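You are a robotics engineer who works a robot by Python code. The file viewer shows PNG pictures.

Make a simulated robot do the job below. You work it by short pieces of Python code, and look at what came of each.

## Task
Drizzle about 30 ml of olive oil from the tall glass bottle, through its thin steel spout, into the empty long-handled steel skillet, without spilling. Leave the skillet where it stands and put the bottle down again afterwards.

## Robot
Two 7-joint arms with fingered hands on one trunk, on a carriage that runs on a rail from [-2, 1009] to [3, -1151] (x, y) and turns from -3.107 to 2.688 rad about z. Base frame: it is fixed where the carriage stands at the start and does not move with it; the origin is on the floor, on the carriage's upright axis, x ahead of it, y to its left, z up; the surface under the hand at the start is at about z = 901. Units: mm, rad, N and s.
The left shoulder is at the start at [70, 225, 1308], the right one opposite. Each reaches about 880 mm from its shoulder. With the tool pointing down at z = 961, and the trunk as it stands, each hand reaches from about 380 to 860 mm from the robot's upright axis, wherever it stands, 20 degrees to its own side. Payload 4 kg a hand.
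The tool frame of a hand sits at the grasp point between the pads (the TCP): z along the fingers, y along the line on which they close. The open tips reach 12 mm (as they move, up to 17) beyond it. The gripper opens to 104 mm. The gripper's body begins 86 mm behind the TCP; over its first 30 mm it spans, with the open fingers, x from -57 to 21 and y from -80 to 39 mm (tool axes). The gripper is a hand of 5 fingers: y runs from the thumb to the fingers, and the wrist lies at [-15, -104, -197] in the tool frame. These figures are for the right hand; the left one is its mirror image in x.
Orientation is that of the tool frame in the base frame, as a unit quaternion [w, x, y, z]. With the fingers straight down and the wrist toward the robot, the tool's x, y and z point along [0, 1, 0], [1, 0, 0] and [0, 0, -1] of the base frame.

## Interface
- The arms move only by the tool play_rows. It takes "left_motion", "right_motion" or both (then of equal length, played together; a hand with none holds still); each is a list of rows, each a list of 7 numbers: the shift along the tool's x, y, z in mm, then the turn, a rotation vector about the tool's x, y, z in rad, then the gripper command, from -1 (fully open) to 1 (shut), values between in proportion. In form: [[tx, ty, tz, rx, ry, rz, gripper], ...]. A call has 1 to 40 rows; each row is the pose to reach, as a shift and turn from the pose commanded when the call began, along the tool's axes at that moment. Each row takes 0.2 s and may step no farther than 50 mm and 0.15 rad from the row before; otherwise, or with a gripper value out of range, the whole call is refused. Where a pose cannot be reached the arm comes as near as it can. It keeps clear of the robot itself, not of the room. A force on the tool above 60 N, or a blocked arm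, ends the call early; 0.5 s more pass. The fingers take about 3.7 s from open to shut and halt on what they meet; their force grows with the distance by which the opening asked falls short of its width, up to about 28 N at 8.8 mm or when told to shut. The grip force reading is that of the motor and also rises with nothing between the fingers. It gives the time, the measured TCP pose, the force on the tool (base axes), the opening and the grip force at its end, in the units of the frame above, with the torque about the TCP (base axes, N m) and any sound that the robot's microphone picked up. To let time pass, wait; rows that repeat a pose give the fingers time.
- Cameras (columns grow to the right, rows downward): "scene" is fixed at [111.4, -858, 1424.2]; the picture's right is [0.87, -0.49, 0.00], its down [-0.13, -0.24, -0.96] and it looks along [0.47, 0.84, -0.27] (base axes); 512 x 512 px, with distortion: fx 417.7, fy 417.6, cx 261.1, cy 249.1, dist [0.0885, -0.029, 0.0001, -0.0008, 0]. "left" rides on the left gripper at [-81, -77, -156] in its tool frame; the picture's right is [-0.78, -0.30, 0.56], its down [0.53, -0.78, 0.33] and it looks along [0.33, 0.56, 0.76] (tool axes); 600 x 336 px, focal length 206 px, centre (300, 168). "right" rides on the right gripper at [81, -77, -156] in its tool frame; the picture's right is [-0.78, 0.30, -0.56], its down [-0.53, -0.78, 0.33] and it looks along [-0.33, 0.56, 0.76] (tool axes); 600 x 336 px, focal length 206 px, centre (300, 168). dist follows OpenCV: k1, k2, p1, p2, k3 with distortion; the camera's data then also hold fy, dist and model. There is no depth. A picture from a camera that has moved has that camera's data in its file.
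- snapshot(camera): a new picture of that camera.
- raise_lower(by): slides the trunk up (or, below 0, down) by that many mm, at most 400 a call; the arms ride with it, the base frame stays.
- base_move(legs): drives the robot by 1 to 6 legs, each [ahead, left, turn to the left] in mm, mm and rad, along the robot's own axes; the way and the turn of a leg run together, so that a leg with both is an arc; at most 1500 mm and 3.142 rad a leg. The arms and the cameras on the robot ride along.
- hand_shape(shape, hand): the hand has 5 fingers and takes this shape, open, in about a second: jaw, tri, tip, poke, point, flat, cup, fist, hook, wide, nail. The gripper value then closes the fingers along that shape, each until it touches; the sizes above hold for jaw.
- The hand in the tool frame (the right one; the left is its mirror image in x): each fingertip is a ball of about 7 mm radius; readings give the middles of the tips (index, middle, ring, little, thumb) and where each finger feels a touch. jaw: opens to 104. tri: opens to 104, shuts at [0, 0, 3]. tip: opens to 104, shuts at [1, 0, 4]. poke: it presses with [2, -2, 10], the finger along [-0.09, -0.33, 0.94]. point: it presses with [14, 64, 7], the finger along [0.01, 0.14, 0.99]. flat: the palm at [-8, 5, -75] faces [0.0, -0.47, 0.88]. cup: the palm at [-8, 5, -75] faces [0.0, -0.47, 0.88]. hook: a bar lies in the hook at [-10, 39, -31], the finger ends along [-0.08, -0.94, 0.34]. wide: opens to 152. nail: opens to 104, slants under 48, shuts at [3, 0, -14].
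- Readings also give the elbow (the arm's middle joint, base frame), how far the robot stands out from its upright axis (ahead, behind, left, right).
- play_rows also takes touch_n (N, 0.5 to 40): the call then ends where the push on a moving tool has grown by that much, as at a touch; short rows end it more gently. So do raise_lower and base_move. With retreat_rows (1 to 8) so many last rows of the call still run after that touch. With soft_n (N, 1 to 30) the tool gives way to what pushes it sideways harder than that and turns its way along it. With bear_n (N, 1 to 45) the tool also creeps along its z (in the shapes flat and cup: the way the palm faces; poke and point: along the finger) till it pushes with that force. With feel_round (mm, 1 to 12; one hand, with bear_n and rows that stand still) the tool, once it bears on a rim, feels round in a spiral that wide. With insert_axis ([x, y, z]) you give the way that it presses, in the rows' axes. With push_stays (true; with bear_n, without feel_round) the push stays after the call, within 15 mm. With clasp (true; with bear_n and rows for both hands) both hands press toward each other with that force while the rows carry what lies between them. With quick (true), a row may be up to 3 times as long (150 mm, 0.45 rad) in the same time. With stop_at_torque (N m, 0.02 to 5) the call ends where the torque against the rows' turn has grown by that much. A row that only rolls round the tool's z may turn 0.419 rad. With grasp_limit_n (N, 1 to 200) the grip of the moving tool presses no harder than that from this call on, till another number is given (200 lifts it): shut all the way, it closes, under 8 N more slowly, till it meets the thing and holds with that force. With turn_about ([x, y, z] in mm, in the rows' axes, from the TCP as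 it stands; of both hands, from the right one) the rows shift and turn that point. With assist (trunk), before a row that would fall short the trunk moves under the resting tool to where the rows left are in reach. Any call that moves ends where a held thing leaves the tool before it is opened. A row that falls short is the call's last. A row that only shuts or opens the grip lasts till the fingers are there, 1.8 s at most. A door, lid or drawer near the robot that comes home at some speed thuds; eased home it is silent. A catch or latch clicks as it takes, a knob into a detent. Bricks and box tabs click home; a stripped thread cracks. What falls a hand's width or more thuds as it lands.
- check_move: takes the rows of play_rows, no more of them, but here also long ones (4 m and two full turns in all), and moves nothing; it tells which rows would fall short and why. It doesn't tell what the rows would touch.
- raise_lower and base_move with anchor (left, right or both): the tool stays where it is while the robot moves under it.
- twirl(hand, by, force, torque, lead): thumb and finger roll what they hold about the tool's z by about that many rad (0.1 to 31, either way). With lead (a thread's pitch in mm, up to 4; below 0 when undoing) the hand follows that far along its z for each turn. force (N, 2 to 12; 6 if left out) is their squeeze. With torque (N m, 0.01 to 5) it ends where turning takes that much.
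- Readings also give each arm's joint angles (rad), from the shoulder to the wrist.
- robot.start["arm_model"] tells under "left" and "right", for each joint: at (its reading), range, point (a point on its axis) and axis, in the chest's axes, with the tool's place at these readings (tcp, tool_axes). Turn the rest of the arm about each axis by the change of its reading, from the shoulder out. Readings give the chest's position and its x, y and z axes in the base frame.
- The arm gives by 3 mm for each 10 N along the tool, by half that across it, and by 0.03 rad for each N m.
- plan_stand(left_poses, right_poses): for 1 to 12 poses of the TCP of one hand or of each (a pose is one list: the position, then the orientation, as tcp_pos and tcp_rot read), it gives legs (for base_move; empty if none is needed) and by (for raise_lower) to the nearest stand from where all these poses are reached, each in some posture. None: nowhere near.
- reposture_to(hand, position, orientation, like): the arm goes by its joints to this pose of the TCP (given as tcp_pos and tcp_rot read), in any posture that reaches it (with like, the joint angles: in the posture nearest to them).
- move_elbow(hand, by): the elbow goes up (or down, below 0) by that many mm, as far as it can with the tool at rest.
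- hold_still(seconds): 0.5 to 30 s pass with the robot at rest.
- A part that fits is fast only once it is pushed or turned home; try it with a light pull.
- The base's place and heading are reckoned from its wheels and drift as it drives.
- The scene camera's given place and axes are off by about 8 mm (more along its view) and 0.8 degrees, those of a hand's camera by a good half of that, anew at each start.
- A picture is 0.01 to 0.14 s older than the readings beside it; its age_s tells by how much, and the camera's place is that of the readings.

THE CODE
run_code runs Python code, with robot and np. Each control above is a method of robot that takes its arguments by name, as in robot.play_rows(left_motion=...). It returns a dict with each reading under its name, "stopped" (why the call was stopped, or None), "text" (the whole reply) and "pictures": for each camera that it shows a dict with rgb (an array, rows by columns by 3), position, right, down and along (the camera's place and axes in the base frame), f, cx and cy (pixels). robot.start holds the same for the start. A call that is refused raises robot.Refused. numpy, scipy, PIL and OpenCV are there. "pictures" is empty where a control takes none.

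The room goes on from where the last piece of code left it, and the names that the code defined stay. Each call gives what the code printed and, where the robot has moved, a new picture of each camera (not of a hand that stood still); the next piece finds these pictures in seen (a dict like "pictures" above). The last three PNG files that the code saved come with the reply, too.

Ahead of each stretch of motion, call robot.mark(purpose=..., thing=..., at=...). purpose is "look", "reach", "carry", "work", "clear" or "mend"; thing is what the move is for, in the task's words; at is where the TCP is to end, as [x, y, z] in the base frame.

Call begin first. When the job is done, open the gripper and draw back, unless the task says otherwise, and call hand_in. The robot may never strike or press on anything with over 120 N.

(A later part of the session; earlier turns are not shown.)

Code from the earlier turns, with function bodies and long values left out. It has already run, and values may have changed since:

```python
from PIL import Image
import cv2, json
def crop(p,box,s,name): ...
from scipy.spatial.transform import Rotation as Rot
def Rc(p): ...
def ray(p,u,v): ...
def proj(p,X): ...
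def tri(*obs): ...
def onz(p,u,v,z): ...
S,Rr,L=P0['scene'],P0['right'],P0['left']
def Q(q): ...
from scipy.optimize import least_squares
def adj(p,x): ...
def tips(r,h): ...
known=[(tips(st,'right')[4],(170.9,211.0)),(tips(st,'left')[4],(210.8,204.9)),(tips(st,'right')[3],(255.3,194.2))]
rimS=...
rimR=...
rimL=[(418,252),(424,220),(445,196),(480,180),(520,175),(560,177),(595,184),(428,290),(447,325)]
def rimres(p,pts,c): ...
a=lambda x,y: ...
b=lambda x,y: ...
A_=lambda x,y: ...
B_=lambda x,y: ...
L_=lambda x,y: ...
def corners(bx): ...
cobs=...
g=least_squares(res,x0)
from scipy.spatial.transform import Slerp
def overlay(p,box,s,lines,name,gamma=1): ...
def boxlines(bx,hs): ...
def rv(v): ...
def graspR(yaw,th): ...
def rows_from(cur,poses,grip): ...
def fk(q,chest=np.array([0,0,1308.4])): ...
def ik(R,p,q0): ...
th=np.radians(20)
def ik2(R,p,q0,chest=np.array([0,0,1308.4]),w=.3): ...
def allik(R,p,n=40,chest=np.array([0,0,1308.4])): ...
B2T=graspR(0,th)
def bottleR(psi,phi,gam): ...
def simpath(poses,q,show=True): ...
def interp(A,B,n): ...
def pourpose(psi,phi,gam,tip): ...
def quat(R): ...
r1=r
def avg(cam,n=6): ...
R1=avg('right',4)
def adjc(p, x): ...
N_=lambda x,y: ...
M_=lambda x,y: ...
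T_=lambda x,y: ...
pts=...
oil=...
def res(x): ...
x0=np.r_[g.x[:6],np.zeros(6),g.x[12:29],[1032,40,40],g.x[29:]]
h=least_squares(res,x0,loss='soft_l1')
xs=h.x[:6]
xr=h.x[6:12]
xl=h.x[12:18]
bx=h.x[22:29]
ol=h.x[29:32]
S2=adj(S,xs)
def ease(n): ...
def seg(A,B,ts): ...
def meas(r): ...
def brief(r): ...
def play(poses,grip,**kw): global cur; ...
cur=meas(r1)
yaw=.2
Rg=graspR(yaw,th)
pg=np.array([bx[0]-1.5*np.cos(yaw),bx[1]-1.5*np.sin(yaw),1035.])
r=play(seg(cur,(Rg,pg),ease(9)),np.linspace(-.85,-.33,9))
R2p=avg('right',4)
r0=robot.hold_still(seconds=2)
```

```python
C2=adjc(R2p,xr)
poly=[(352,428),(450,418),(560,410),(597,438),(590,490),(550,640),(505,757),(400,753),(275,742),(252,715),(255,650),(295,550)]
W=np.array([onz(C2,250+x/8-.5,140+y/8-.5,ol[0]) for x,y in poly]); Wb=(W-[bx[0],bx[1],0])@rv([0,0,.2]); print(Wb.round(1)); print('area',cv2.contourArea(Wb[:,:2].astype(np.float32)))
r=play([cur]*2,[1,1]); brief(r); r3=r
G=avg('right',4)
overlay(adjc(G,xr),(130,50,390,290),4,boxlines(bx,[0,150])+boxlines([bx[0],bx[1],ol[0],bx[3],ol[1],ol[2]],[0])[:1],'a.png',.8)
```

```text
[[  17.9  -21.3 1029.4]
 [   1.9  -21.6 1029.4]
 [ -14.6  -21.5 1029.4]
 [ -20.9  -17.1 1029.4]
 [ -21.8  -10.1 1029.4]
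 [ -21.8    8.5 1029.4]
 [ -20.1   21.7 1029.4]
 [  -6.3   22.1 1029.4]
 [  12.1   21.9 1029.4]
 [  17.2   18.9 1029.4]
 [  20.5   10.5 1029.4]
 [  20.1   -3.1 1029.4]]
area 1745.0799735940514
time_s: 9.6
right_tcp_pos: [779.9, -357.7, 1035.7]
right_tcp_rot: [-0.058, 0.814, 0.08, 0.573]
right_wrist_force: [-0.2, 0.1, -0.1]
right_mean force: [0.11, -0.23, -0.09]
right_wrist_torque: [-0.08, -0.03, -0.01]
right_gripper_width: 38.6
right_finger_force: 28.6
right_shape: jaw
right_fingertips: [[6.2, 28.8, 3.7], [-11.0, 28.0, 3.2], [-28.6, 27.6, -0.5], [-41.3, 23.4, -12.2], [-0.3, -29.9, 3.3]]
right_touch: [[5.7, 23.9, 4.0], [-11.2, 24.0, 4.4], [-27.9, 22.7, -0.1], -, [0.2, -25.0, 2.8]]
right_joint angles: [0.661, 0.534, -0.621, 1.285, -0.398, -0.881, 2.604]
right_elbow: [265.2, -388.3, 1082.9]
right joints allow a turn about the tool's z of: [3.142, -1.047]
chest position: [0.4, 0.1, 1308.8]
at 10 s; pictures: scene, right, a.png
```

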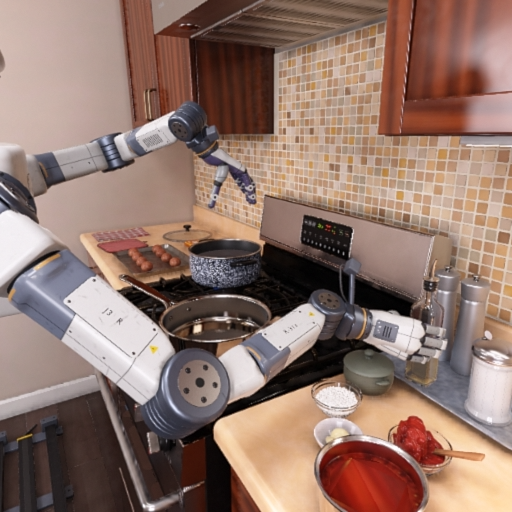

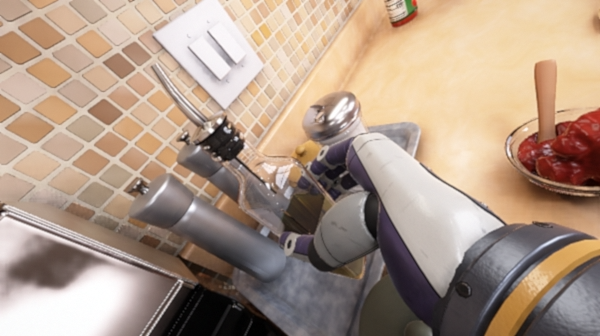

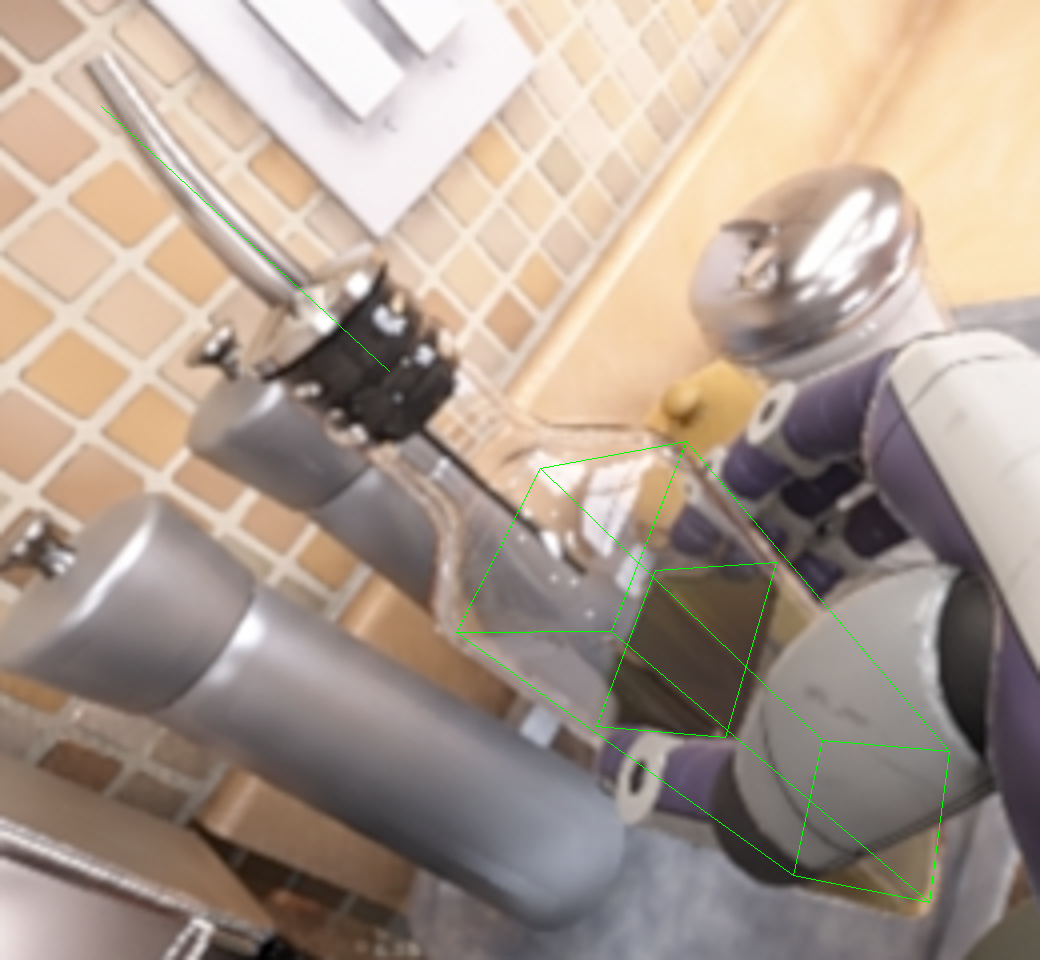

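```python
from scipy.interpolate import CubicSpline, PchipInterpolator
grasp_cmd=cur
Rm,pm=meas(r3); Rb0=rv([0,0,yaw])
tipB=Rb0.T@(np.array([783,-362.5,1180.5])-pm); botB=Rb0.T@(np.array([bx[0],bx[1],bx[2]])-pm); print(tipB,botB)
PSI,GAM=50,90
tipz=PchipInterpolator([60,70,90,105,120,140],[1185,1152,1095,1070,1057,1055])
def PP(ph): return pourpose(PSI,ph,GAM,[473,-74,float(tipz(ph))])
def bez(P,t):
    P=[np.array(p,float) for p in P]
    while len(P)>1: P=[a*(1-t)+b*t for a,b in zip(P[:-1],P[1:])]
    return P[0]
def sm(t): t=np.clip(t,0,1); return t*t*(3-2*t)
def carry(t,end,start=None):
    start=start or grasp_cmd
    p=bez([start[1],start[1]+[0,0,100],start[1]+[0,0,170],end[1]+[90,-90,25],end[1]],t)
    R=Slerp([0,1],Rot.from_matrix([start[0],end[0]]))(float(sm((t-.3)/.7)*.6+.4*np.clip((t-.3)/.7,0,1)**1.3)).as_matrix()
    return R,p
path=[carry(t,PP(70)) for t in ease(28)]
q=np.array(r3['right_joint angles']);prev=cur
for R,p in path+[PP(a) for a in (80,90,100,110,120,130)]:
    q,e=ik(R,p,q); Rb=R@B2T.T
    print(p.round(),'bot',(p+Rb@botB).round(),'tip',(p+Rb@tipB).round(),'tilt',round(np.degrees(np.arccos(np.clip(Rb[2,2],-1,1)))),q.round(2),round(e),round(np.linalg.norm(p-prev[1])),round(Rot.from_matrix(prev[0].T@R).magnitude(),2),fk(q)[2][3].round()); prev=(R,p)
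print(robot.check_move(right_motion=rows_from(cur,path+[PP(a) for a in (80,90,100,110,120,130)],1))['text'])
```

```text
[  2.085  -5.32  144.8  ] [   3.103   -0.327 -112.079]
[ 782. -358. 1036.] bot [ 785. -357.  924.] tip [ 785. -363. 1181.] tilt 0 [ 0.67  0.53 -0.62  1.28 -0.39 -0.88  2.6 ] 0 1 0.0 [ 268. -388. 1084.]
[ 782. -358. 1041.] bot [ 785. -357.  929.] tip [ 785. -363. 1186.] tilt 0 [ 0.67  0.54 -0.62  1.29 -0.38 -0.89  2.59] 0 4 0.0 [ 268. -389. 1085.]
[ 782. -358. 1048.] bot [ 785. -357.  936.] tip [ 785. -362. 1192.] tilt 0 [ 0.68  0.54 -0.62  1.3  -0.37 -0.9   2.57] 0 7 0.0 [ 269. -390. 1087.]
[ 781. -358. 1057.] bot [ 785. -357.  944.] tip [ 785. -362. 1201.] tilt 0 [ 0.68  0.55 -0.62  1.32 -0.35 -0.91  2.55] 0 9 0.0 [ 270. -392. 1089.]
[ 781. -357. 1067.] bot [ 784. -357.  955.] tip [ 784. -362. 1212.] tilt 0 [ 0.69  0.56 -0.62  1.34 -0.33 -0.93  2.53] 0 11 0.0 [ 271. -395. 1092.]
[ 781. -357. 1079.] bot [ 784. -357.  967.] tip [ 784. -362. 1224.] tilt 0 [ 0.71  0.56 -0.61  1.37 -0.3  -0.95  2.51] 0 12 0.0 [ 273. -397. 1096.]
[ 780. -356. 1092.] bot [ 783. -356.  979.] tip [ 783. -361. 1236.] tilt 0 [ 0.72  0.57 -0.61  1.39 -0.28 -0.98  2.49] 0 13 0.0 [ 274. -400. 1099.]
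[ 778. -355. 1104.] bot [ 781. -355.  992.] tip [ 781. -360. 1249.] tilt 0 [ 0.73  0.58 -0.61  1.42 -0.26 -1.    2.46] 0 13 0.0 [ 275. -402. 1102.]
[ 776. -353. 1116.] bot [ 779. -352. 1004.] tip [ 779. -357. 1261.] tilt 0 [ 0.74  0.59 -0.6   1.45 -0.24 -1.03  2.44] 0 13 0.0 [ 276. -404. 1105.]
[ 772. -349. 1127.] bot [ 775. -349. 1015.] tip [ 775. -354. 1272.] tilt 0 [ 0.74  0.59 -0.6   1.48 -0.22 -1.06  2.43] 0 12 0.0 [ 277. -406. 1107.]
[ 766. -344. 1136.] bot [ 769. -347. 1024.] tip [ 770. -346. 1281.] tilt 1 [ 0.74  0.62 -0.61  1.52 -0.19 -1.07  2.39] 0 12 0.04 [ 274. -413. 1111.]
[ 759. -338. 1144.] bot [ 760. -347. 1032.] tip [ 765. -330. 1288.] tilt 5 [ 0.74  0.67 -0.63  1.58 -0.13 -1.03  2.31] 0 12 0.1 [ 267. -428. 1118.]
[ 750. -330. 1149.] bot [ 751. -349. 1038.] tip [ 758. -309. 1292.] tilt 10 [ 0.75  0.75 -0.66  1.63 -0.04 -0.96  2.21] 0 13 0.15 [ 257. -447. 1131.]
[ 739. -320. 1152.] bot [ 740. -351. 1044.] tip [ 746. -282. 1291.] tilt 17 [ 0.77  0.84 -0.72  1.67  0.07 -0.86  2.07] 0 15 0.19 [ 246. -469. 1149.]
[ 727. -309. 1152.] bot [ 730. -353. 1049.] tip [ 730. -252. 1285.] tilt 24 [ 0.83  0.93 -0.8   1.69  0.23 -0.74  1.89] 0 17 0.21 [ 237. -489. 1173.]
[ 712. -296. 1150.] bot [ 722. -352. 1054.] tip [ 709. -222. 1275.] tilt 32 [ 0.92  1.01 -0.92  1.7   0.44 -0.63  1.64] 0 19 0.23 [ 232. -505. 1201.]
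[ 697. -282. 1147.] bot [ 714. -349. 1059.] tip [ 682. -193. 1260.] tilt 39 [ 1.04  1.06 -1.06  1.7   0.72 -0.54  1.3 ] 0 21 0.23 [ 230. -514. 1226.]
[ 681. -267. 1142.] bot [ 708. -341. 1063.] tip [ 652. -167. 1243.] tilt 46 [ 1.14  1.08 -1.15  1.69  1.03 -0.54  0.89] 0 22 0.23 [ 234. -516. 1242.]
[ 664. -252. 1137.] bot [ 702. -330. 1066.] tip [ 622. -146. 1226.] tilt 52 [ 1.19  1.07 -1.17  1.68  1.27 -0.61  0.54] 0 23 0.22 [ 240. -514. 1248.]
[ 648. -237. 1131.] bot [ 696. -316. 1068.] tip [ 591. -129. 1209.] tilt 57 [ 1.22  1.04 -1.18  1.68  1.4  -0.71  0.31] 0 23 0.19 [ 249. -509. 1252.]
[ 633. -222. 1125.] bot [ 690. -301. 1068.] tip [ 563. -115. 1194.] tilt 61 [ 1.26  1.01 -1.2   1.68  1.46 -0.81  0.16] 0 22 0.17 [ 259. -503. 1254.]
[ 618. -209. 1119.] bot [ 683. -285. 1068.] tip [ 539. -104. 1181.] tilt 64 [ 1.28  0.98 -1.22  1.69  1.48 -0.89  0.07] 0 20 0.14 [ 268. -497. 1257.]
[ 606. -197. 1115.] bot [ 676. -270. 1067.] tip [ 518.  -96. 1171.] tilt 66 [ 1.3   0.96 -1.23  1.71  1.49 -0.95  0.01] 0 18 0.11 [ 275. -492. 1258.]
[ 595. -186. 1111.] bot [ 669. -257. 1066.] tip [ 502.  -88. 1164.] tilt 68 [ 1.32  0.94 -1.25  1.72  1.49 -0.99 -0.02] 0 16 0.08 [ 282. -487. 1260.]
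[ 586. -178. 1108.] bot [ 663. -247. 1065.] tip [ 489.  -82. 1158.] tilt 69 [ 1.33  0.92 -1.26  1.74  1.48 -1.02 -0.03] 0 12 0.06 [ 286. -484. 1261.]
[ 580. -171. 1106.] bot [ 658. -239. 1064.] tip [ 480.  -78. 1155.] tilt 70 [ 1.33  0.91 -1.27  1.75  1.48 -1.04 -0.04] 0 9 0.04 [ 290. -481. 1261.]
[ 576. -167. 1105.] bot [ 655. -234. 1063.] tip [ 475.  -75. 1153.] tilt 70 [ 1.34  0.9  -1.28  1.76  1.47 -1.06 -0.04] 0 6 0.02 [ 291. -479. 1261.]
[ 574. -166. 1104.] bot [ 654. -233. 1063.] tip [ 473.  -74. 1152.] tilt 70 [ 1.34  0.9  -1.28  1.77  1.47 -1.06 -0.04] 0 2 0.01 [ 292. -479. 1261.]
[ 579. -170. 1098.] bot [ 663. -240. 1075.] tip [ 473.  -74. 1121.] tilt 80 [ 1.34  0.9  -1.31  1.86  1.25 -1.04  0.04] 0 9 0.17 [ 290. -480. 1262.]
[ 581. -171. 1097.] bot [ 667. -243. 1094.] tip [ 473.  -74. 1095.] tilt 90 [ 1.34  0.9  -1.34  1.95  1.03 -1.07  0.13] 0 2 0.17 [ 291. -480. 1260.]
[ 579. -170. 1104.] bot [ 664. -241. 1120.] tip [ 473.  -74. 1077.] tilt 100 [ 1.33  0.89 -1.37  2.05  0.8  -1.14  0.21] 0 7 0.17 [ 294. -476. 1258.]
[ 573. -165. 1116.] bot [ 655. -233. 1151.] tip [ 473.  -74. 1064.] tilt 110 [ 1.34  0.86 -1.4   2.14  0.6  -1.25  0.26] 0 14 0.17 [ 302. -469. 1256.]
[ 565. -158. 1131.] bot [ 641. -221. 1185.] tip [ 473.  -74. 1057.] tilt 120 [ 1.34  0.81 -1.45  2.22  0.41 -1.38  0.28] 0 19 0.17 [ 312. -458. 1255.]
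[ 554. -149. 1150.] bot [ 621. -205. 1220.] tip [ 473.  -74. 1056.] tilt 130 [ 1.36  0.75 -1.51  2.28  0.24 -1.53  0.28] 0 24 0.17 [ 327. -442. 1254.]
every row is in reach
right fingertips at the last pose, as now bent (base frame): [[571.0, -128.0, 1144.0], [576.0, -133.0, 1159.0], [581.0, -136.0, 1176.0], [575.0, -138.0, 1194.0], [535.0, -173.0, 1150.0]]
at 10 s; pictures: scene
```

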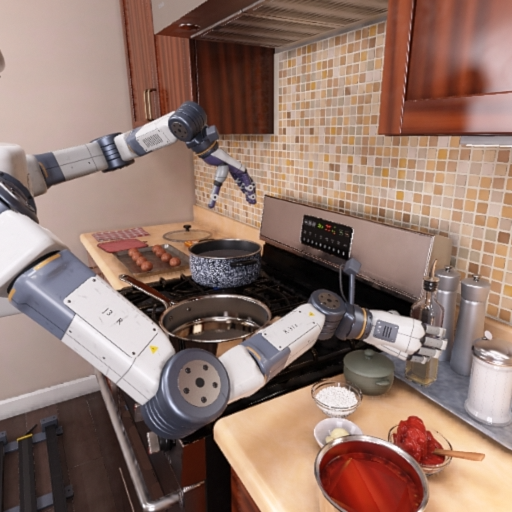

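```python
PSI=44
def carry(t,ph_end,start=None):
    start=start or grasp_cmd; end=PP(ph_end)
    p=bez([start[1],start[1]+[0,0,100],start[1]+[-10,0,170],end[1]+[50,-50,30],end[1]],t)
    tot=yaw+(np.radians(PSI+GAM)-yaw)*sm((t-.25)/.75)
    ph=np.radians(ph_end)*np.clip((t-.45)/.55,0,1)**1.7
    return bottleR(np.radians(PSI),ph,tot-np.radians(PSI))@B2T,p
def retime(fn,dmm=24,drad=.105,ramp=4,end_ramp=None):
    end_ramp=ramp if end_ramp is None else end_ramp
    T=np.linspace(0,1,400); Ps=[fn(t) for t in T]
    d=[np.hypot(np.linalg.norm(b[1]-a[1])/dmm,Rot.from_matrix(a[0].T@b[0]).magnitude()/drad) for a,b in zip(Ps[:-1],Ps[1:])]
    s=np.r_[0,np.cumsum(d)]
    n=int(np.ceil(s[-1]+(ramp+end_ramp)/2)); i=np.arange(n)
    v=np.minimum(1,np.minimum((i+.5)/max(ramp,.5),(n-i-.5)/max(end_ramp,.5))); c=np.cumsum(v)/v.sum()*s[-1]
    return [fn(float(np.interp(x,s,T))) for x in c]
path=retime(lambda t:carry(t,65),dmm=28,drad=.115)
q=np.array(r3['right_joint angles']);prev=cur
for R,p in path:
    q,e=ik(R,p,q); Rb=R@B2T.T
    print(p.round(),'bot',(p+Rb@botB).round(),'tip',(p+Rb@tipB).round(),'tilt',round(np.degrees(np.arccos(np.clip(Rb[2,2],-1,1)))),q.round(2),round(e),round(np.linalg.norm(p-prev[1])),round(Rot.from_matrix(prev[0].T@R).magnitude(),2)); prev=(R,p)
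c=robot.check_move(right_motion=rows_from(cur,path+[PP(a) for a in (80,90,100,110,120,130)],1))['text']; print(c)
L_before=avg('left',3)
if c.startswith('every row'):
    robot.mark(purpose='carry',thing='bottle of olive oil to the skillet',at=[float(v) for v in path[-1][1]])
    r=play(path,1); brief(r); r4=r
```

```text
[ 782. -358. 1038.] bot [ 785. -357.  926.] tip [ 785. -363. 1183.] tilt 0 [ 0.67  0.53 -0.62  1.28 -0.39 -0.88  2.59] 0 3 0.0
[ 781. -358. 1049.] bot [ 785. -357.  937.] tip [ 785. -362. 1193.] tilt 0 [ 0.68  0.54 -0.62  1.3  -0.37 -0.9   2.57] 0 10 0.0
[ 781. -357. 1066.] bot [ 784. -357.  954.] tip [ 784. -362. 1211.] tilt 0 [ 0.69  0.56 -0.62  1.34 -0.33 -0.93  2.54] 0 17 0.0
[ 779. -356. 1089.] bot [ 782. -356.  977.] tip [ 782. -361. 1234.] tilt 0 [ 0.71  0.57 -0.61  1.39 -0.28 -0.98  2.49] 0 24 0.0
[ 772. -351. 1115.] bot [ 775. -351. 1003.] tip [ 775. -356. 1260.] tilt 0 [ 0.73  0.59 -0.6   1.47 -0.24 -1.04  2.45] 0 27 0.0
[ 761. -344. 1134.] bot [ 764. -343. 1022.] tip [ 764. -348. 1278.] tilt 0 [ 0.72  0.64 -0.6   1.55 -0.17 -1.05  2.4 ] 0 22 0.05
[ 752. -337. 1142.] bot [ 755. -336. 1030.] tip [ 756. -341. 1287.] tilt 0 [ 0.71  0.7  -0.6   1.61 -0.07 -0.98  2.35] 0 14 0.1
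[ 744. -331. 1147.] bot [ 747. -329. 1035.] tip [ 748. -334. 1292.] tilt 0 [ 0.7   0.77 -0.6   1.64  0.04 -0.9   2.3 ] 0 12 0.1
[ 736. -324. 1151.] bot [ 739. -323. 1039.] tip [ 741. -328. 1296.] tilt 0 [ 0.7   0.83 -0.62  1.66  0.15 -0.8   2.25] 0 11 0.1
[ 728. -318. 1153.] bot [ 732. -317. 1041.] tip [ 733. -320. 1298.] tilt 0 [ 0.7   0.89 -0.65  1.67  0.27 -0.69  2.18] 0 10 0.1
[ 721. -312. 1154.] bot [ 725. -312. 1042.] tip [ 724. -312. 1299.] tilt 1 [ 0.73  0.95 -0.7   1.67  0.39 -0.57  2.11] 0 10 0.1
[ 713. -306. 1155.] bot [ 719. -307. 1043.] tip [ 714. -303. 1300.] tilt 2 [ 0.77  1.01 -0.78  1.65  0.52 -0.45  2.01] 0 10 0.1
[ 706. -300. 1155.] bot [ 713. -302. 1043.] tip [ 705. -294. 1300.] tilt 4 [ 0.86  1.07 -0.92  1.63  0.7  -0.32  1.87] 0 10 0.1
[ 698. -293. 1155.] bot [ 707. -298. 1043.] tip [ 694. -284. 1300.] tilt 5 [ 1.04  1.13 -1.17  1.6   0.94 -0.18  1.68] 0 10 0.1
[ 690. -287. 1154.] bot [ 702. -294. 1043.] tip [ 683. -274. 1299.] tilt 7 [ 0.94  1.1  -1.02  1.57  1.58 -0.23  0.95] 0 10 0.1
[ 683. -280. 1154.] bot [ 696. -290. 1043.] tip [ 672. -263. 1297.] tilt 9 [ 0.83  1.06 -0.84  1.54  1.83 -0.35  0.57] 0 10 0.1
[ 675. -274. 1152.] bot [ 691. -287. 1042.] tip [ 661. -252. 1295.] tilt 11 [ 0.8   1.03 -0.76  1.5   1.94 -0.47  0.37] 0 10 0.1
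[ 667. -267. 1151.] bot [ 686. -283. 1041.] tip [ 649. -241. 1292.] tilt 14 [ 0.8   1.   -0.72  1.47  2.   -0.58  0.24] 0 10 0.1
[ 659. -260. 1149.] bot [ 681. -280. 1040.] tip [ 636. -229. 1289.] tilt 16 [ 0.81  0.98 -0.7   1.44  2.03 -0.68  0.14] 0 11 0.1
[ 651. -253. 1147.] bot [ 676. -276. 1040.] tip [ 624. -218. 1284.] tilt 19 [ 0.84  0.96 -0.7   1.42  2.04 -0.78  0.06] 0 11 0.1
[ 642. -246. 1144.] bot [ 671. -273. 1039.] tip [ 610. -205. 1279.] tilt 21 [ 0.87  0.94 -0.71  1.4   2.04 -0.86 -0.  ] 0 11 0.1
[ 634. -239. 1141.] bot [ 666. -270. 1038.] tip [ 597. -193. 1274.] tilt 24 [ 0.9   0.93 -0.73  1.39  2.02 -0.93 -0.05] 0 11 0.1
[ 626. -232. 1139.] bot [ 661. -267. 1038.] tip [ 583. -180. 1267.] tilt 28 [ 0.94  0.92 -0.76  1.39  2.   -1.   -0.08] 0 11 0.1
[ 617. -224. 1135.] bot [ 657. -264. 1038.] tip [ 569. -166. 1259.] tilt 31 [ 0.97  0.91 -0.79  1.4   1.96 -1.05 -0.11] 0 12 0.1
[ 609. -217. 1132.] bot [ 652. -261. 1038.] tip [ 555. -153. 1250.] tilt 35 [ 1.01  0.9  -0.82  1.43  1.91 -1.1  -0.12] 0 12 0.1
[ 600. -209. 1128.] bot [ 648. -258. 1039.] tip [ 540. -139. 1240.] tilt 39 [ 1.04  0.89 -0.85  1.46  1.86 -1.13 -0.12] 0 12 0.1
[ 592. -202. 1125.] bot [ 644. -255. 1041.] tip [ 526. -125. 1229.] tilt 43 [ 1.07  0.89 -0.88  1.51  1.8  -1.16 -0.11] 0 12 0.1
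[ 583. -194. 1121.] bot [ 640. -252. 1044.] tip [ 511. -112. 1216.] tilt 48 [ 1.09  0.89 -0.92  1.57  1.72 -1.17 -0.09] 0 12 0.1
[ 575. -186. 1117.] bot [ 637. -249. 1047.] tip [ 497.  -98. 1201.] tilt 53 [ 1.12  0.89 -0.95  1.64  1.63 -1.18 -0.05] 0 12 0.1
[ 568. -180. 1113.] bot [ 634. -247. 1052.] tip [ 486.  -87. 1187.] tilt 58 [ 1.13  0.89 -0.98  1.71  1.54 -1.19 -0.  ] 0 10 0.09
[ 564. -176. 1111.] bot [ 632. -246. 1055.] tip [ 478.  -79. 1177.] tilt 62 [ 1.14  0.89 -1.    1.76  1.47 -1.19  0.04] 0 7 0.06
[ 562. -173. 1109.] bot [ 631. -245. 1058.] tip [ 474.  -75. 1170.] tilt 64 [ 1.15  0.89 -1.01  1.79  1.42 -1.19  0.06] 0 4 0.04
[ 561. -173. 1109.] bot [ 631. -245. 1059.] tip [ 473.  -74. 1168.] tilt 65 [ 1.15  0.89 -1.02  1.81  1.41 -1.18  0.07] 0 1 0.01
every row is in reach
right fingertips at the last pose, as now bent (base frame): [[564.0, -138.0, 1144.0], [570.0, -143.0, 1159.0], [574.0, -148.0, 1175.0], [568.0, -149.0, 1194.0], [524.0, -180.0, 1150.0]]
time_s: 17.3
right_tcp_pos: [559.2, -173.4, 1108.9]
right_tcp_rot: [-0.042, 0.391, 0.919, 0.019]
right_wrist_force: [-0.5, 0.3, -4.3]
right_wrist_torque: [0.14, 0.1, -0.03]
right_gripper_width: 37.3
right_finger_force: 28.1
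right_shape: jaw
right_fingertips: [[7.3, 27.6, 3.9], [-10.9, 27.3, 4.3], [-27.1, 25.6, 0.0], [-41.3, 23.4, -12.2], [-0.3, -29.9, 3.3]]
right_touch: [[6.5, 24.3, 3.5], [-9.9, 23.0, 3.9], [-26.7, 20.8, 0.4], -, [-0.6, -26.7, 3.7]]
right_joint angles: [0.991, 0.819, -0.789, 1.813, 1.318, -1.319, 0.047]
right_elbow: [282.0, -462.9, 1185.2]
right joints allow a turn about the tool's z of: [2.967, -2.793]
chest position: [0.2, -1.0, 1308.0]
at 17 s; pictures: scene, right
```

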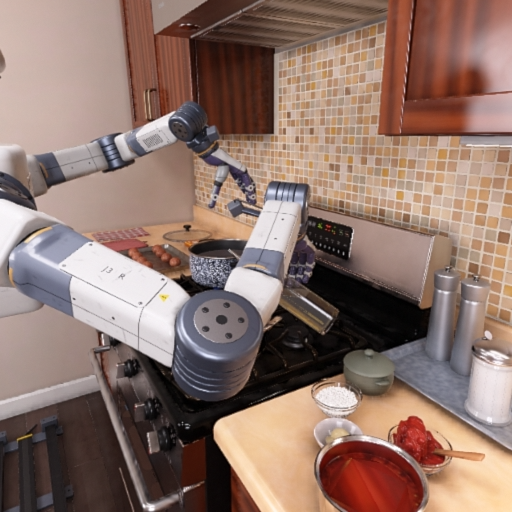

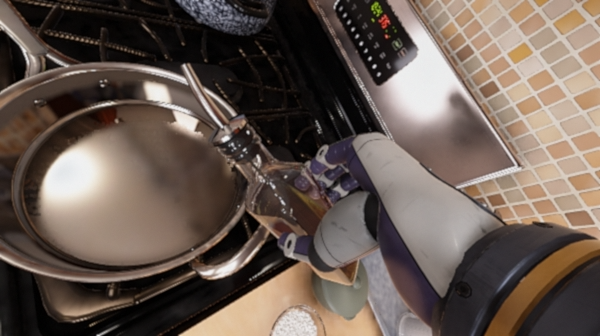

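```python
H=avg('right',4); Lh=avg('left',4); Sh=avg('scene',4)
overlay(H,(130,50,390,300),4,[],'a.png',.7)
overlay(Lh,(350,0,600,336),3,[],'b.png',.6)
overlay(Sh,(210,220,360,350),7,[],'c.png',.7)
Rm4,pm4=meas(r4); tp=pm4+Rm4@B2T.T@tipB; bt=pm4+Rm4@B2T.T@botB
print(tp,bt,proj(adjc(H,xr),[tp,bt]),proj(adj(Lh,xl),[tp,bt]),proj(S2,[tp,bt]))
```

```text
[ 471.543  -74.813 1168.871] [ 628.861 -245.169 1058.226] [[154.477  66.964]
 [346.745 254.472]] [[633.944 249.525]
 [601.14   61.386]] [[223.185 253.198]
 [329.834 313.576]]
at 17 s; pictures: a.png, b.png, c.png
```

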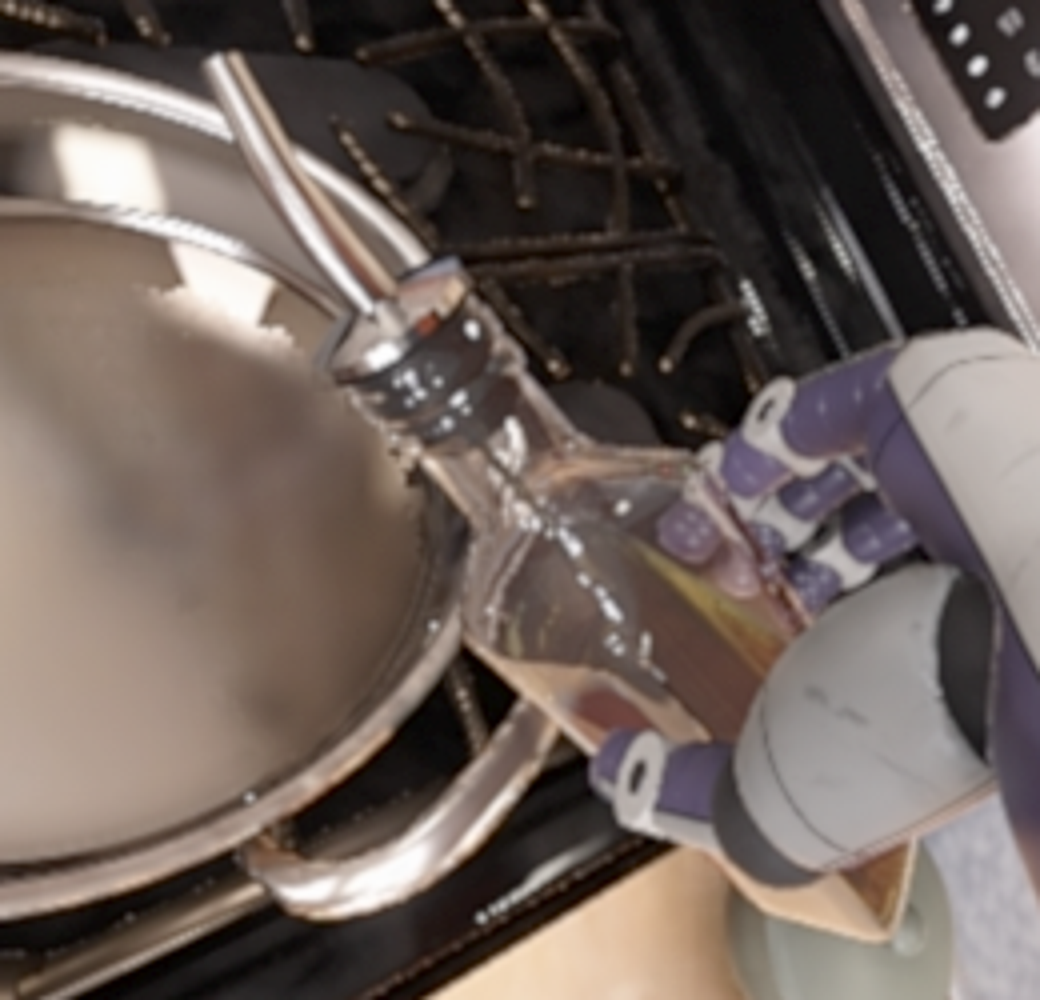

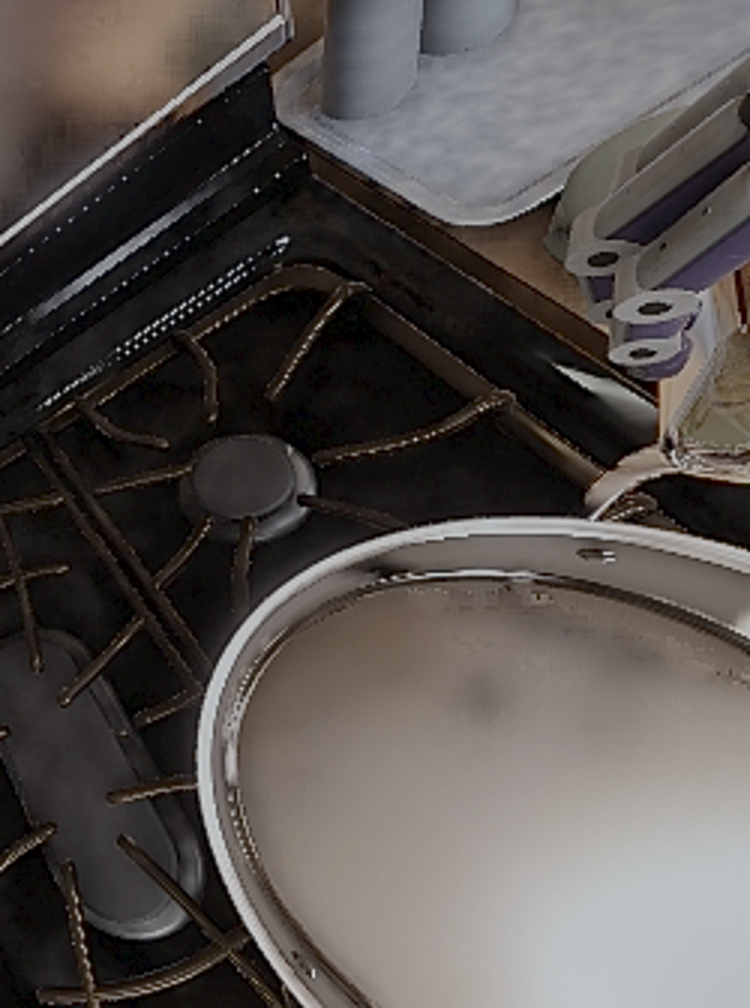

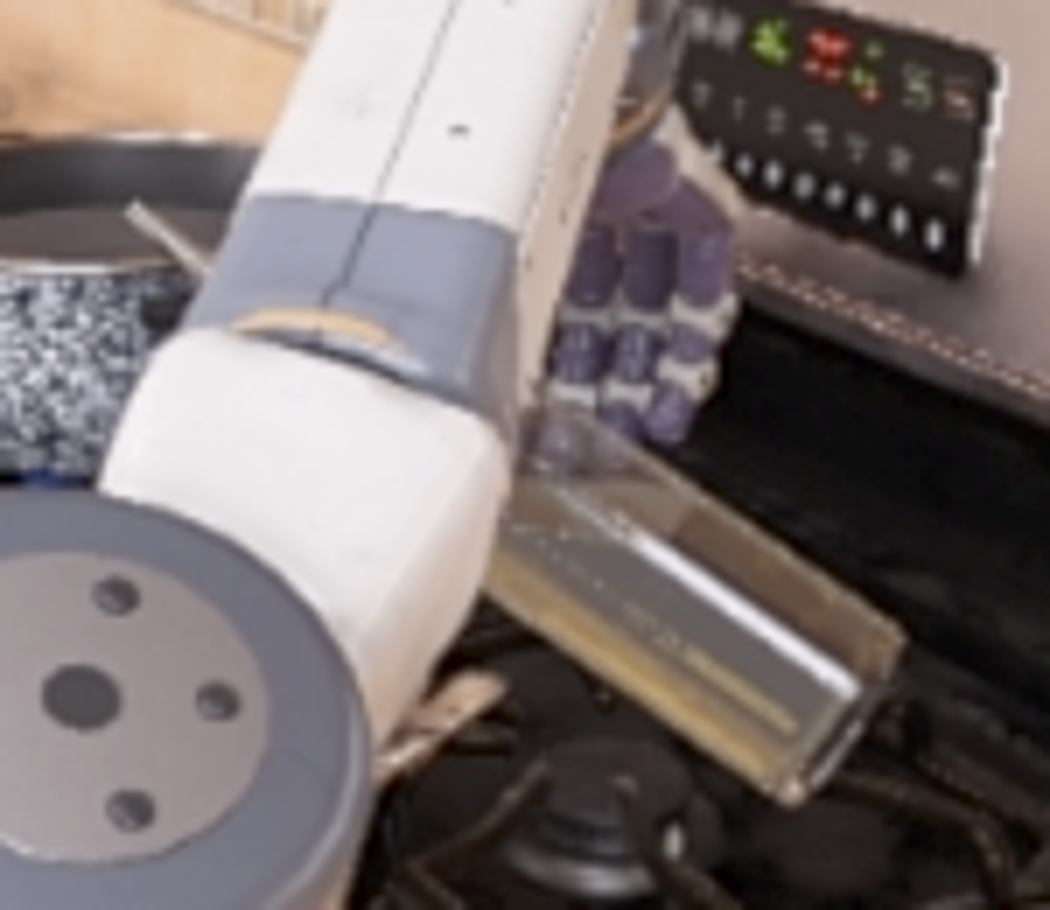

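```python
h4=lambda x,y:(130+x/4-.5,50+y/4-.5); s7=lambda x,y:(210+x/7-.5,220+y/7-.5)
CG=adjc(G,xr); CH=adjc(H,xr)
print('tip',tri((CH,*h4(222,58)),(S2,*s7(135,208))))
# bottle model: origin at base centre, axes f,l,u
O0=np.array([782.3,-356.8,923.6])
def near_on_ray(p,uv,P):
    o,d=ray(p,*uv); return o+d*((P-o)@d)
feat={'tip':([-1,-5.5,257],h4(100,60)),'root':([0,0,217],h4(312,308)),'fl0':([-22,22,1],h4(925,915)),'shL':([22,22,150],h4(440,618)),'shR':([-22,-22,153],h4(658,428))}
FB={k:Rb0.T@(near_on_ray(CG,uv,O0+Rb0@np.array(P))-O0) for k,(P,uv) in feat.items()}; print(FB)
def fitpose(obs,Rb,O):
    def rs(x):
        R=Rb@rv(x[3:]); c=O+Rb@[0,0,112]+x[:3]
        return np.r_[np.concatenate([(proj(p,c+R@(np.array(P)-[0,0,112]))[0]-uv)/w for p,P,uv,w in obs]),x[:3]/10,x[3:]/.2]
    s=least_squares(rs,np.zeros(6)); x=s.x; R=Rb@rv(x[3:]); print('shift(f,l,u)',Rb.T@x[:3],'rot deg',np.degrees(x[3:]),'res',s.fun[:-6].round(1))
    return R,O+Rb@[0,0,112]+x[:3]-R@[0,0,112]
obs=[(CH,FB['tip'],h4(222,58),.7),(CH,FB['root'],h4(392,325),1),(CH,FB['fl0'],h4(890,940),1),(CH,FB['shL'],h4(463,635),2),(CH,FB['shR'],h4(705,455),2),(S2,FB['tip'],s7(135,208),1),(S2,[22,22,0],s7(795,805),1),(S2,[-22,-22,0],s7(905,640),1)]
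Rb4,O4=fitpose(obs,Rm4@B2T.T,bt)
print('tilt',np.degrees(np.arccos(Rb4[2,2])),'tips in bottle frame',((tips(r4,'right')-O4)@Rb4).round(1))
print('before',((tips(r3,'right')-O0)@Rb0).round(1))
def blines(Rb,O,w=23.5):
    ring=np.array([[-w,w,0],[-w,-w,0],[w,-w,0],[w,w,0],[-w,w,0]])
    ls=[ring,ring+[0,0,150]]+[np.array([q,q+[0,0,150]]) for q in ring[:4]]+[np.array([[0,0,200],FB['root'],FB['tip']])]
    return [l@Rb.T+O for l in ls]
overlay(CH,(130,50,390,300),4,blines(Rb4,O4),'a.png',.7)
Sh2=dict(S2);Sh2['rgb']=Sh['rgb']
overlay(Sh2,(210,220,360,350),7,blines(Rb4,O4),'b.png',.7)
H2=avg('right',2)
Image.fromarray(np.hstack([p['rgb'][50:170,165:275] for p in (r4['pictures']['right'],H,H2)])).resize((1320,480),Image.BICUBIC).save('c.png')
print(robot.snapshot(camera='right')['text'])
```

```text
tip (array([ 484.3,  -78.4, 1176.6]), [0.9, 0.9])
{'tip': array([ -0.673,  -5.187, 255.958]), 'root': array([  0.144,   0.617, 215.901]), 'fl0': array([-20.653,  24.998,   0.921]), 'shL': array([ 23.931,  19.986, 154.476]), 'shR': array([-18.866, -21.42 , 156.054])}
shift(f,l,u) [ 0.149  1.927 -6.011] rot deg [ 2.487 -6.091  2.088] res [ 0.1  0.9  0.4 -0.7 -0.1  0.3  0.2  0.  -1.   0.7  1.  -0.5 -1.7 -1.5 -2.3 -1.8]
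tilt 58.697409000068305 tips in bottle frame [[  3.1 -28.8 124.6]
 [ -4.5 -29.  108. ]
 [-15.4 -27.5  95.3]
 [-32.6 -25.   87.8]
 [  1.2  28.5 115.4]]
before [[  3.  -29.2 116.6]
 [ -3.3 -28.4 100.6]
 [-12.7 -27.9  85.3]
 [-28.  -23.7  77.3]
 [  0.5  29.5 110.8]]
Traceback (most recent call last):
  File "code18", line 29, in <module>
    Image.fromarray(np.hstack([p['rgb'][50:170,165:275] for p in (r4['pictures']['right'],H,H2)])).resize((1320,480),Image.BICUBIC).save('c.png')
                                                                  ~~~~~~~~~~~~~~^^^^^^^^^
KeyError: 'right'
at 17 s; pictures: a.png, b.png
```

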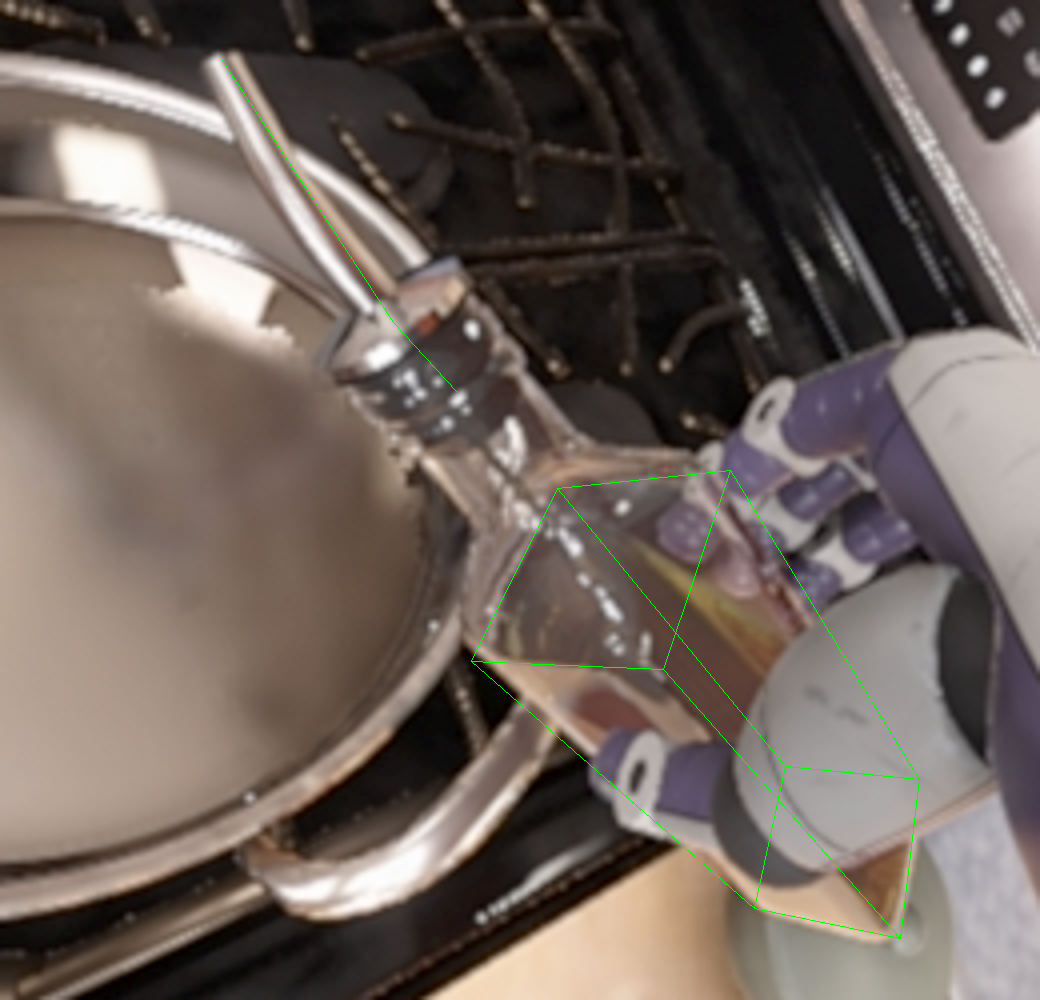

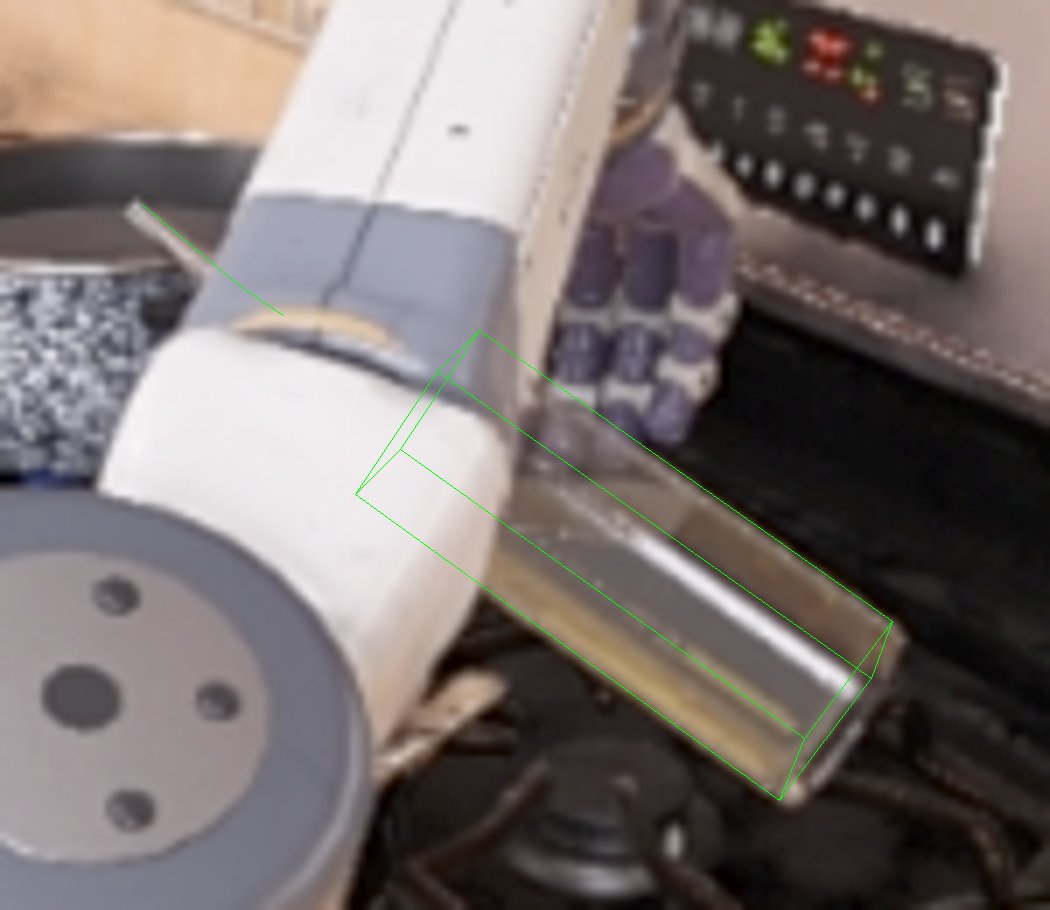

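```python
print(robot.snapshot(camera='right')['text'][:200])
r=robot.hold_still(seconds=1.0); brief(r)
H2=avg('right',4)
def shift(p1,p2,box):
    g1,g2=[cv2.cvtColor(p['rgb'],cv2.COLOR_RGB2GRAY) for p in (p1,p2)]
    P=np.array(box,np.float32).reshape(-1,1,2); P2,s,e=cv2.calcOpticalFlowPyrLK(g1,g2,P,None,winSize=(15,15),maxLevel=2)
    return (P2-P).reshape(-1,2).round(2)
print(shift(H,H2,[h4(222,62),h4(392,335),h4(420,390),h4(885,925)]))
Image.fromarray(np.hstack([p['rgb'][50:170,165:275] for p in (H,H2)])).resize((1100,600),Image.BICUBIC).save('c.png')
```

```text
taken
time_s: 18.3
right_tcp_pos: [559.2, -173.3, 1109.0]
right_tcp_rot: [-0.043, 0.391, 0.919, 0.02]
right_wrist_force: [0.2, 0.2, -4.8]
right_mean force: [-0.23, 0.13, -4.66]
right_wrist_torque: [0.13, 0.12, 0.01]
right_gripper_width: 37.3
right_finger_force: 27.7
right_shape: jaw
right_fingertips: [[7.3, 27.6, 3.9], [-10.9, 27.3, 4.3], [-27.1, 25.6, 0.0], [-41.3, 23.4, -12.2], [-0.3, -29.9, 3.3]]
right_touch: [[6.7, 24.0, 3.3], [-10.3, 23.0, 3.4], [-26.9, 21.3, -0.4], -, [-0.3, -25.8, 2.0]]
right_joint angles: [0.991, 0.819, -0.787, 1.813, 1.319, -1.319, 0.047]
right_elbow: [279.4, -462.0, 1185.0]
chest position: [0.2, -1.0, 1308.0]
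[[-0.35  0.31]
 [-0.13  0.05]
 [-0.01  0.06]
 [ 0.16 -0.01]]
at 18 s; pictures: scene, c.png
```

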